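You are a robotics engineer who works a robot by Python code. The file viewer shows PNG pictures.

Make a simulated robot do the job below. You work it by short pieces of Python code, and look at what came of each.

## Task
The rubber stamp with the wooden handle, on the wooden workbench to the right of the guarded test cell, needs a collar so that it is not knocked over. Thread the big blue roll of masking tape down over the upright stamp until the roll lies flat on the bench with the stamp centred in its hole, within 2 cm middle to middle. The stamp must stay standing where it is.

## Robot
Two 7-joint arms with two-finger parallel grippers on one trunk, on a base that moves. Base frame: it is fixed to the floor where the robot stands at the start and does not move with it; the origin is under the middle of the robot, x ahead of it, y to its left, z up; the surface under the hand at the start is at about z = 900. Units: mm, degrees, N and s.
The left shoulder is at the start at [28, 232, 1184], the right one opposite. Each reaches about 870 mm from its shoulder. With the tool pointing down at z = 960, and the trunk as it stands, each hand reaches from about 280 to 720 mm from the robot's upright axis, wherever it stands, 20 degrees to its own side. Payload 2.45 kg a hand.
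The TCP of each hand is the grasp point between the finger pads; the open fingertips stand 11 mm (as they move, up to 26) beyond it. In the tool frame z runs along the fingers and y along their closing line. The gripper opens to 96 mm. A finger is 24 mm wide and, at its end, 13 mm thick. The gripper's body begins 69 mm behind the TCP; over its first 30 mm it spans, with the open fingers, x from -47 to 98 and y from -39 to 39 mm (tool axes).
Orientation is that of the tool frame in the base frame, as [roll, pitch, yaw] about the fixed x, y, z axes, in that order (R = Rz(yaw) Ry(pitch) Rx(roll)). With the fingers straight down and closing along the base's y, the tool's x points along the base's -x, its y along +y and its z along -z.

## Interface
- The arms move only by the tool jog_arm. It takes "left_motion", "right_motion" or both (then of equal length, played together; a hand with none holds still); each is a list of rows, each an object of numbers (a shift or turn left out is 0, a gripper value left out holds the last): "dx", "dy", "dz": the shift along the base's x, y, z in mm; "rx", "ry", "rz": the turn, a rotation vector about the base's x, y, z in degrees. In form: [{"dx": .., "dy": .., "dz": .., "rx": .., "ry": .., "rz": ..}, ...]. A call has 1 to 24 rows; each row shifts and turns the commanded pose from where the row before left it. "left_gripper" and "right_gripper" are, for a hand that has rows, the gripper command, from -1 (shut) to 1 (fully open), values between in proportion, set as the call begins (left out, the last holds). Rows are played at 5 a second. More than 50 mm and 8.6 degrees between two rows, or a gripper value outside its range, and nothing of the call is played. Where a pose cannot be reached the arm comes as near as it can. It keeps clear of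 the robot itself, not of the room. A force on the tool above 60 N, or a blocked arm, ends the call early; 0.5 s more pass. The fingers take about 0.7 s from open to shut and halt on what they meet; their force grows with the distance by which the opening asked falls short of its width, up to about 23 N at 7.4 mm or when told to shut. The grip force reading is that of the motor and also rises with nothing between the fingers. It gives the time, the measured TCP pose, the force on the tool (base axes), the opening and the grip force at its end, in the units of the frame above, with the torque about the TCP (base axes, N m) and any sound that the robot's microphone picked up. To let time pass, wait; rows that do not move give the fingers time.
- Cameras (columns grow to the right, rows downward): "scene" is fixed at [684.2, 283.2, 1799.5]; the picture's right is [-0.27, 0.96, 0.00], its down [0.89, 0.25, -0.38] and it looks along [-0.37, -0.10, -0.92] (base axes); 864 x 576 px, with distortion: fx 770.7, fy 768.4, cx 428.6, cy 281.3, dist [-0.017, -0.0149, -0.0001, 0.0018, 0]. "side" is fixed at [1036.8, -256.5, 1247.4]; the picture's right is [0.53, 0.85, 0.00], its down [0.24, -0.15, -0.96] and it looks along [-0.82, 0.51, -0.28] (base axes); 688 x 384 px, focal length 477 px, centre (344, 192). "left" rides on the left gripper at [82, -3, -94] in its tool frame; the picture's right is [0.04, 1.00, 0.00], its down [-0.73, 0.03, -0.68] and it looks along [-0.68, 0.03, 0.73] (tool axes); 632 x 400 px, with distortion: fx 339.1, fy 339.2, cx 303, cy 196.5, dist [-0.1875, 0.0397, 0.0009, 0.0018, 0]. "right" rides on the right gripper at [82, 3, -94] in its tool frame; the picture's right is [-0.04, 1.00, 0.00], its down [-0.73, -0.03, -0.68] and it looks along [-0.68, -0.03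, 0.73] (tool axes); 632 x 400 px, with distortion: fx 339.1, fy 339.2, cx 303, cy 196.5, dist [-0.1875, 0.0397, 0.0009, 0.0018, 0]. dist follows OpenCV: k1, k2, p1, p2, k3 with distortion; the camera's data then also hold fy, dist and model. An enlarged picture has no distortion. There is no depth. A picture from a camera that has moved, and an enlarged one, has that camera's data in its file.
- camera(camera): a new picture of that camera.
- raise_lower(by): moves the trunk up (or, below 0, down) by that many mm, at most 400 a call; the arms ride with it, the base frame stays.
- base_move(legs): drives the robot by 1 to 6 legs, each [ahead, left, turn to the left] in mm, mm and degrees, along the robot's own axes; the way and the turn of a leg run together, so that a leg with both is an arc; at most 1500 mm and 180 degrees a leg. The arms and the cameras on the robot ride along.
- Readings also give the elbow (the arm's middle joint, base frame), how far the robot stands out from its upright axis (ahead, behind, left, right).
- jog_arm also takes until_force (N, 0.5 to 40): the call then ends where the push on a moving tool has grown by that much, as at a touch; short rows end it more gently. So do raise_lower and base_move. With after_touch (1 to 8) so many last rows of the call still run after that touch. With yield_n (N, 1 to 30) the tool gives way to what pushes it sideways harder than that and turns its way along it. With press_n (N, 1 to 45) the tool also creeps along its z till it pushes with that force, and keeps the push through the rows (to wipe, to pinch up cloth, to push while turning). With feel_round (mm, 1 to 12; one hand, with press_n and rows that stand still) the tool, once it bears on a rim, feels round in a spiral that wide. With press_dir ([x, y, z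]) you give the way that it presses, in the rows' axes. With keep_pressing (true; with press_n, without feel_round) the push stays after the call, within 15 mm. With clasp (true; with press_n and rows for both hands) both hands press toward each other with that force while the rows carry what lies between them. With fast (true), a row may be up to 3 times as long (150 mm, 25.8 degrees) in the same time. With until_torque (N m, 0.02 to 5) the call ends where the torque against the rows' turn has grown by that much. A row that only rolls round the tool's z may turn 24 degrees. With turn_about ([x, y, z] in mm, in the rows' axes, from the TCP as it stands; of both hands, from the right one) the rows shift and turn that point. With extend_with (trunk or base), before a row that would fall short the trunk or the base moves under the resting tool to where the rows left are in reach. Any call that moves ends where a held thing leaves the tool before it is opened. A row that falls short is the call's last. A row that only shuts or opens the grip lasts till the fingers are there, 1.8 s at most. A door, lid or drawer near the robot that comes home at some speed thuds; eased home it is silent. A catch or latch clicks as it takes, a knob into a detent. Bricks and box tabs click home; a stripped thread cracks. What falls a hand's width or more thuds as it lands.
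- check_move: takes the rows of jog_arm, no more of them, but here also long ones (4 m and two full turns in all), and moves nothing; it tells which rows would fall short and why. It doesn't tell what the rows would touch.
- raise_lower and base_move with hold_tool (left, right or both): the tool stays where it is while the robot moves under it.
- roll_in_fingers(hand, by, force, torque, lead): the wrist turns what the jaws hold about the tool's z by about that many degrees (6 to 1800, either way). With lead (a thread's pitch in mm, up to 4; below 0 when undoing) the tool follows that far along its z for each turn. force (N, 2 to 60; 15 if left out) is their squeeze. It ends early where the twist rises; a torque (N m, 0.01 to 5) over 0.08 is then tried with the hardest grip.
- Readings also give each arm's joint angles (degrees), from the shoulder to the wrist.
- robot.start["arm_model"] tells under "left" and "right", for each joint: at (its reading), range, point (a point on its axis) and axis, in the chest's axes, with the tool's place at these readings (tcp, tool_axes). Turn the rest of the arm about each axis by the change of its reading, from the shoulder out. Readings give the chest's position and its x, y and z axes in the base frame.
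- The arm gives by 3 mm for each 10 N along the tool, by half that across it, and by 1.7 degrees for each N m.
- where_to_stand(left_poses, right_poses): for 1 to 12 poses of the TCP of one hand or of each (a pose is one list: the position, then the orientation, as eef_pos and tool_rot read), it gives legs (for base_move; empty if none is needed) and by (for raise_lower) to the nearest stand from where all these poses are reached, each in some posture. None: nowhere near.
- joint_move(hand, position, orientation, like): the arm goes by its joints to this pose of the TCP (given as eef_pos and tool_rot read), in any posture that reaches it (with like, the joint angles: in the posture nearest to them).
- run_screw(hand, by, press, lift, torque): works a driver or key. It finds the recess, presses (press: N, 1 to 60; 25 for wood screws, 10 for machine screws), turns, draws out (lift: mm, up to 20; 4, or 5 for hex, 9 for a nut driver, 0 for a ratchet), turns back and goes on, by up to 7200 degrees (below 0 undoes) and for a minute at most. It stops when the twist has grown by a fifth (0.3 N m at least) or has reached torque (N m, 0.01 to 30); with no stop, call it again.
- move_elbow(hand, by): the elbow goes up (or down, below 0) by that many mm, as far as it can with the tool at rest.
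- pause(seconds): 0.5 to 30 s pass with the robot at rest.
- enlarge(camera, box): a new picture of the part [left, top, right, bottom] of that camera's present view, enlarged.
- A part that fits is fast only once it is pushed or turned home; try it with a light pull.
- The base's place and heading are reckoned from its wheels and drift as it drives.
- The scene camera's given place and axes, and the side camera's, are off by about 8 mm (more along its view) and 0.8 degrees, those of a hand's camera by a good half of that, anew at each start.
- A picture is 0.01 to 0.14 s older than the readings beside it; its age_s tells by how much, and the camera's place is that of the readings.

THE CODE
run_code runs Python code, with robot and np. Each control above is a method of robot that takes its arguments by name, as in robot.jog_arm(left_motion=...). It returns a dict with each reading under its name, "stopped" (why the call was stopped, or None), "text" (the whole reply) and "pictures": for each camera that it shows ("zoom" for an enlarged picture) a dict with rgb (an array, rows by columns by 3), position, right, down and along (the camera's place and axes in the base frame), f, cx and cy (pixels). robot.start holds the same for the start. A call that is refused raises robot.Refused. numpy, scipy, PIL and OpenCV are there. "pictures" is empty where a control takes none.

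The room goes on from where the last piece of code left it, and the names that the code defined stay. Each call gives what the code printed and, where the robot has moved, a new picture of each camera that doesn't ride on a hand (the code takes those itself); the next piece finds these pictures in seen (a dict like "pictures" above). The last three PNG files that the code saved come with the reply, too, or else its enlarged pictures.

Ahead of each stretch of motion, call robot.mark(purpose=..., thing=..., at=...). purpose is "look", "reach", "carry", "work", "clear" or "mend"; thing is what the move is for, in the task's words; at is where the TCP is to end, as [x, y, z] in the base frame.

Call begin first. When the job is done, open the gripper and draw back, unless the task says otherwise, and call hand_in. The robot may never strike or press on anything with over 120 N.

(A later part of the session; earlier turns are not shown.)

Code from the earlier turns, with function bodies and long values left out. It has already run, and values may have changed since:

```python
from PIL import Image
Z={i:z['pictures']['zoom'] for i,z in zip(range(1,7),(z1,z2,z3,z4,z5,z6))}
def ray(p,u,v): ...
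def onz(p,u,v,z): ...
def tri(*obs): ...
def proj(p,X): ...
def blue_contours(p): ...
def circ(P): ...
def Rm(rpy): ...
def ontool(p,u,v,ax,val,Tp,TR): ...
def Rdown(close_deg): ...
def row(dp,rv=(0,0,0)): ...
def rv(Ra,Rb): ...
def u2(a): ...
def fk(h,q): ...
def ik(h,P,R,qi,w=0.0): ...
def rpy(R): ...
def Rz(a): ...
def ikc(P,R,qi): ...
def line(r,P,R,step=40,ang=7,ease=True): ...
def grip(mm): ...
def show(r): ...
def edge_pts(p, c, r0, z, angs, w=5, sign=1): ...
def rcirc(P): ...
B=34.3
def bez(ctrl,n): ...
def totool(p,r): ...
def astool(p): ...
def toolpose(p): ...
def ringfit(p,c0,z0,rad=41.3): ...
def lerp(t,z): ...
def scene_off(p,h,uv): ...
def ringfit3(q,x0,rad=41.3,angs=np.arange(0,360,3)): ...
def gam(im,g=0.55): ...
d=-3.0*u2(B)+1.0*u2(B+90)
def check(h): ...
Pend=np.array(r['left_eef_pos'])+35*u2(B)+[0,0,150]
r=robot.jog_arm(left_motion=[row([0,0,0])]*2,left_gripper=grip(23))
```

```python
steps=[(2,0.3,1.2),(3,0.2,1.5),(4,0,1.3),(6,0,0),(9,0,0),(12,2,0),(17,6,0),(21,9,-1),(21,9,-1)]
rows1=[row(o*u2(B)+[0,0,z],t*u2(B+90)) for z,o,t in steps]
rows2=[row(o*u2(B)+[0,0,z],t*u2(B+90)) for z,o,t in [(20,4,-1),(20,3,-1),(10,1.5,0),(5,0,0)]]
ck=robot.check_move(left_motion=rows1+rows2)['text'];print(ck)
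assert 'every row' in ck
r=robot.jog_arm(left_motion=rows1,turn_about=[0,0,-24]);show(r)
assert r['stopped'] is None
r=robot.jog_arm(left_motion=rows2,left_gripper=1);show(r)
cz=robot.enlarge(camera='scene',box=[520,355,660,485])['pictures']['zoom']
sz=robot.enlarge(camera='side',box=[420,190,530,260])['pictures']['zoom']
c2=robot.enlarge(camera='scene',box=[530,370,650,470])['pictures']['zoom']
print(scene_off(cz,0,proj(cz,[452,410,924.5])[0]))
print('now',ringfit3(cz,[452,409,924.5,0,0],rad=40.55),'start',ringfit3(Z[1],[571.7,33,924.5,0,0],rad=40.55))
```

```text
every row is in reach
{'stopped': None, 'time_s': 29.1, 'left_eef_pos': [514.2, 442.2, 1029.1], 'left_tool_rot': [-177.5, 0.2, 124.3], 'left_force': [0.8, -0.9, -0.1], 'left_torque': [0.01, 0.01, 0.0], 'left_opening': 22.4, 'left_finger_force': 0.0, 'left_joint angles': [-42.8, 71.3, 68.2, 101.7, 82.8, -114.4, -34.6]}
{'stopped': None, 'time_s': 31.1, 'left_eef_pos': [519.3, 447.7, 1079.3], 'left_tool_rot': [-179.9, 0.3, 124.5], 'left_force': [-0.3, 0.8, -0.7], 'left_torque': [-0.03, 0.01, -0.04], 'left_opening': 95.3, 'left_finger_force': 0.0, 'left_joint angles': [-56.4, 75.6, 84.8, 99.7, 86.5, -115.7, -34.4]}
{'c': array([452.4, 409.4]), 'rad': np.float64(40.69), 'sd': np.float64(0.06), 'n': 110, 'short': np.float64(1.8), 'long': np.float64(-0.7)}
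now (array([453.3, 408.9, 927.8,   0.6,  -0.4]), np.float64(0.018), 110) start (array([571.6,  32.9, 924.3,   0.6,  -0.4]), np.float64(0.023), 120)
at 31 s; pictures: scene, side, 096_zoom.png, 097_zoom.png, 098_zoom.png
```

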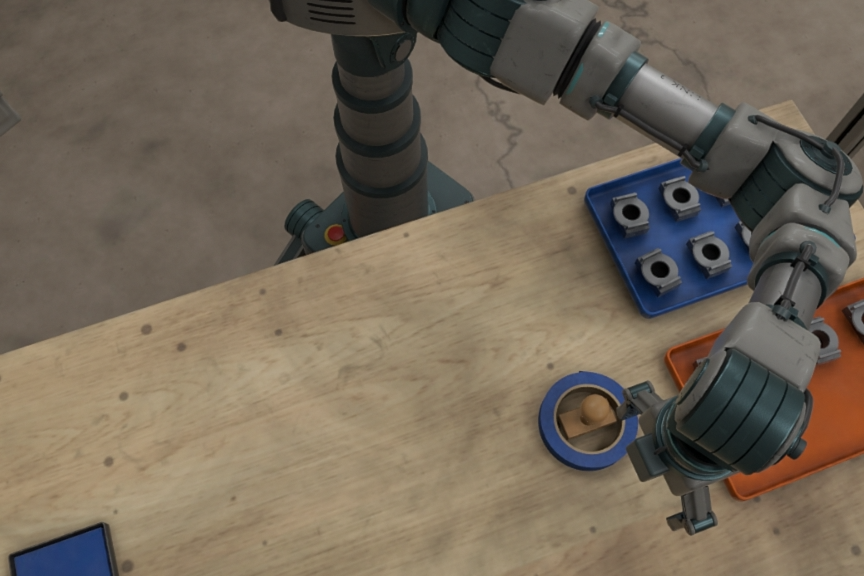

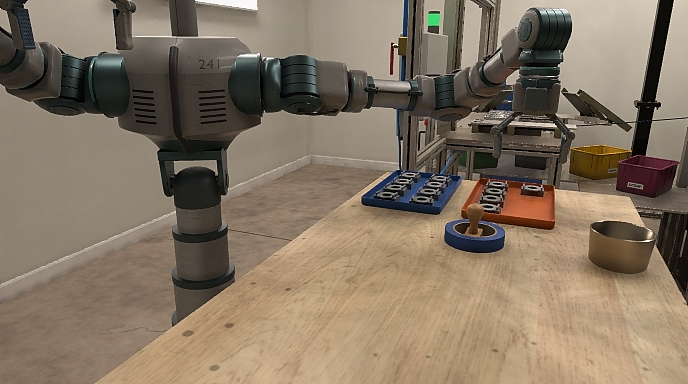

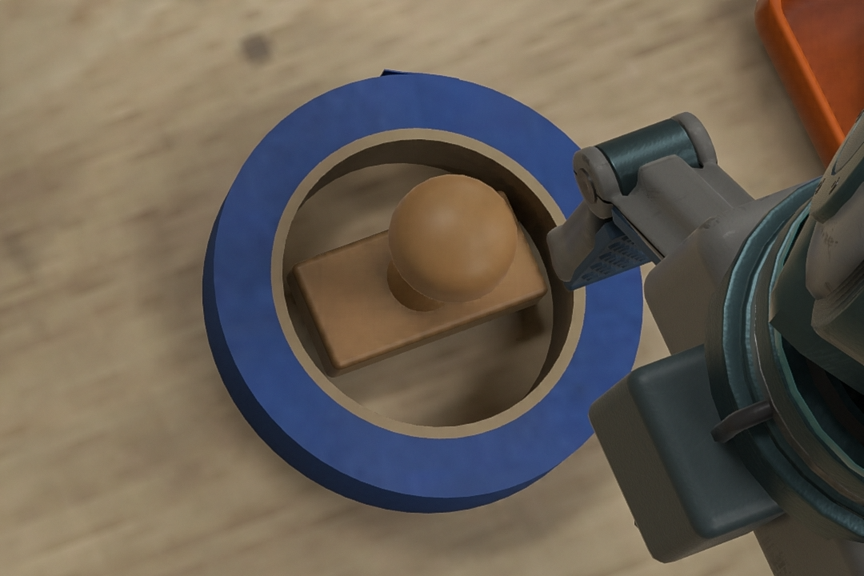

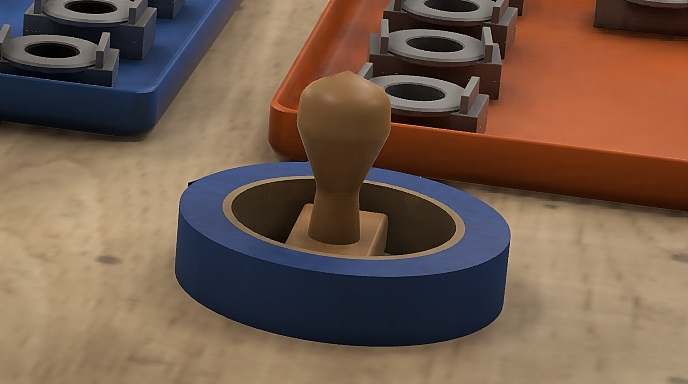

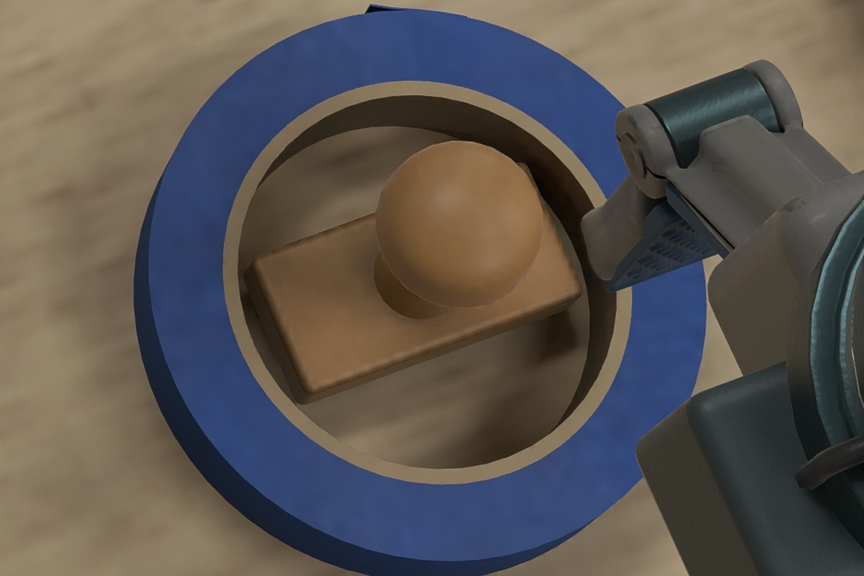

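Request:
hand_in()

```text
Handed in.
```

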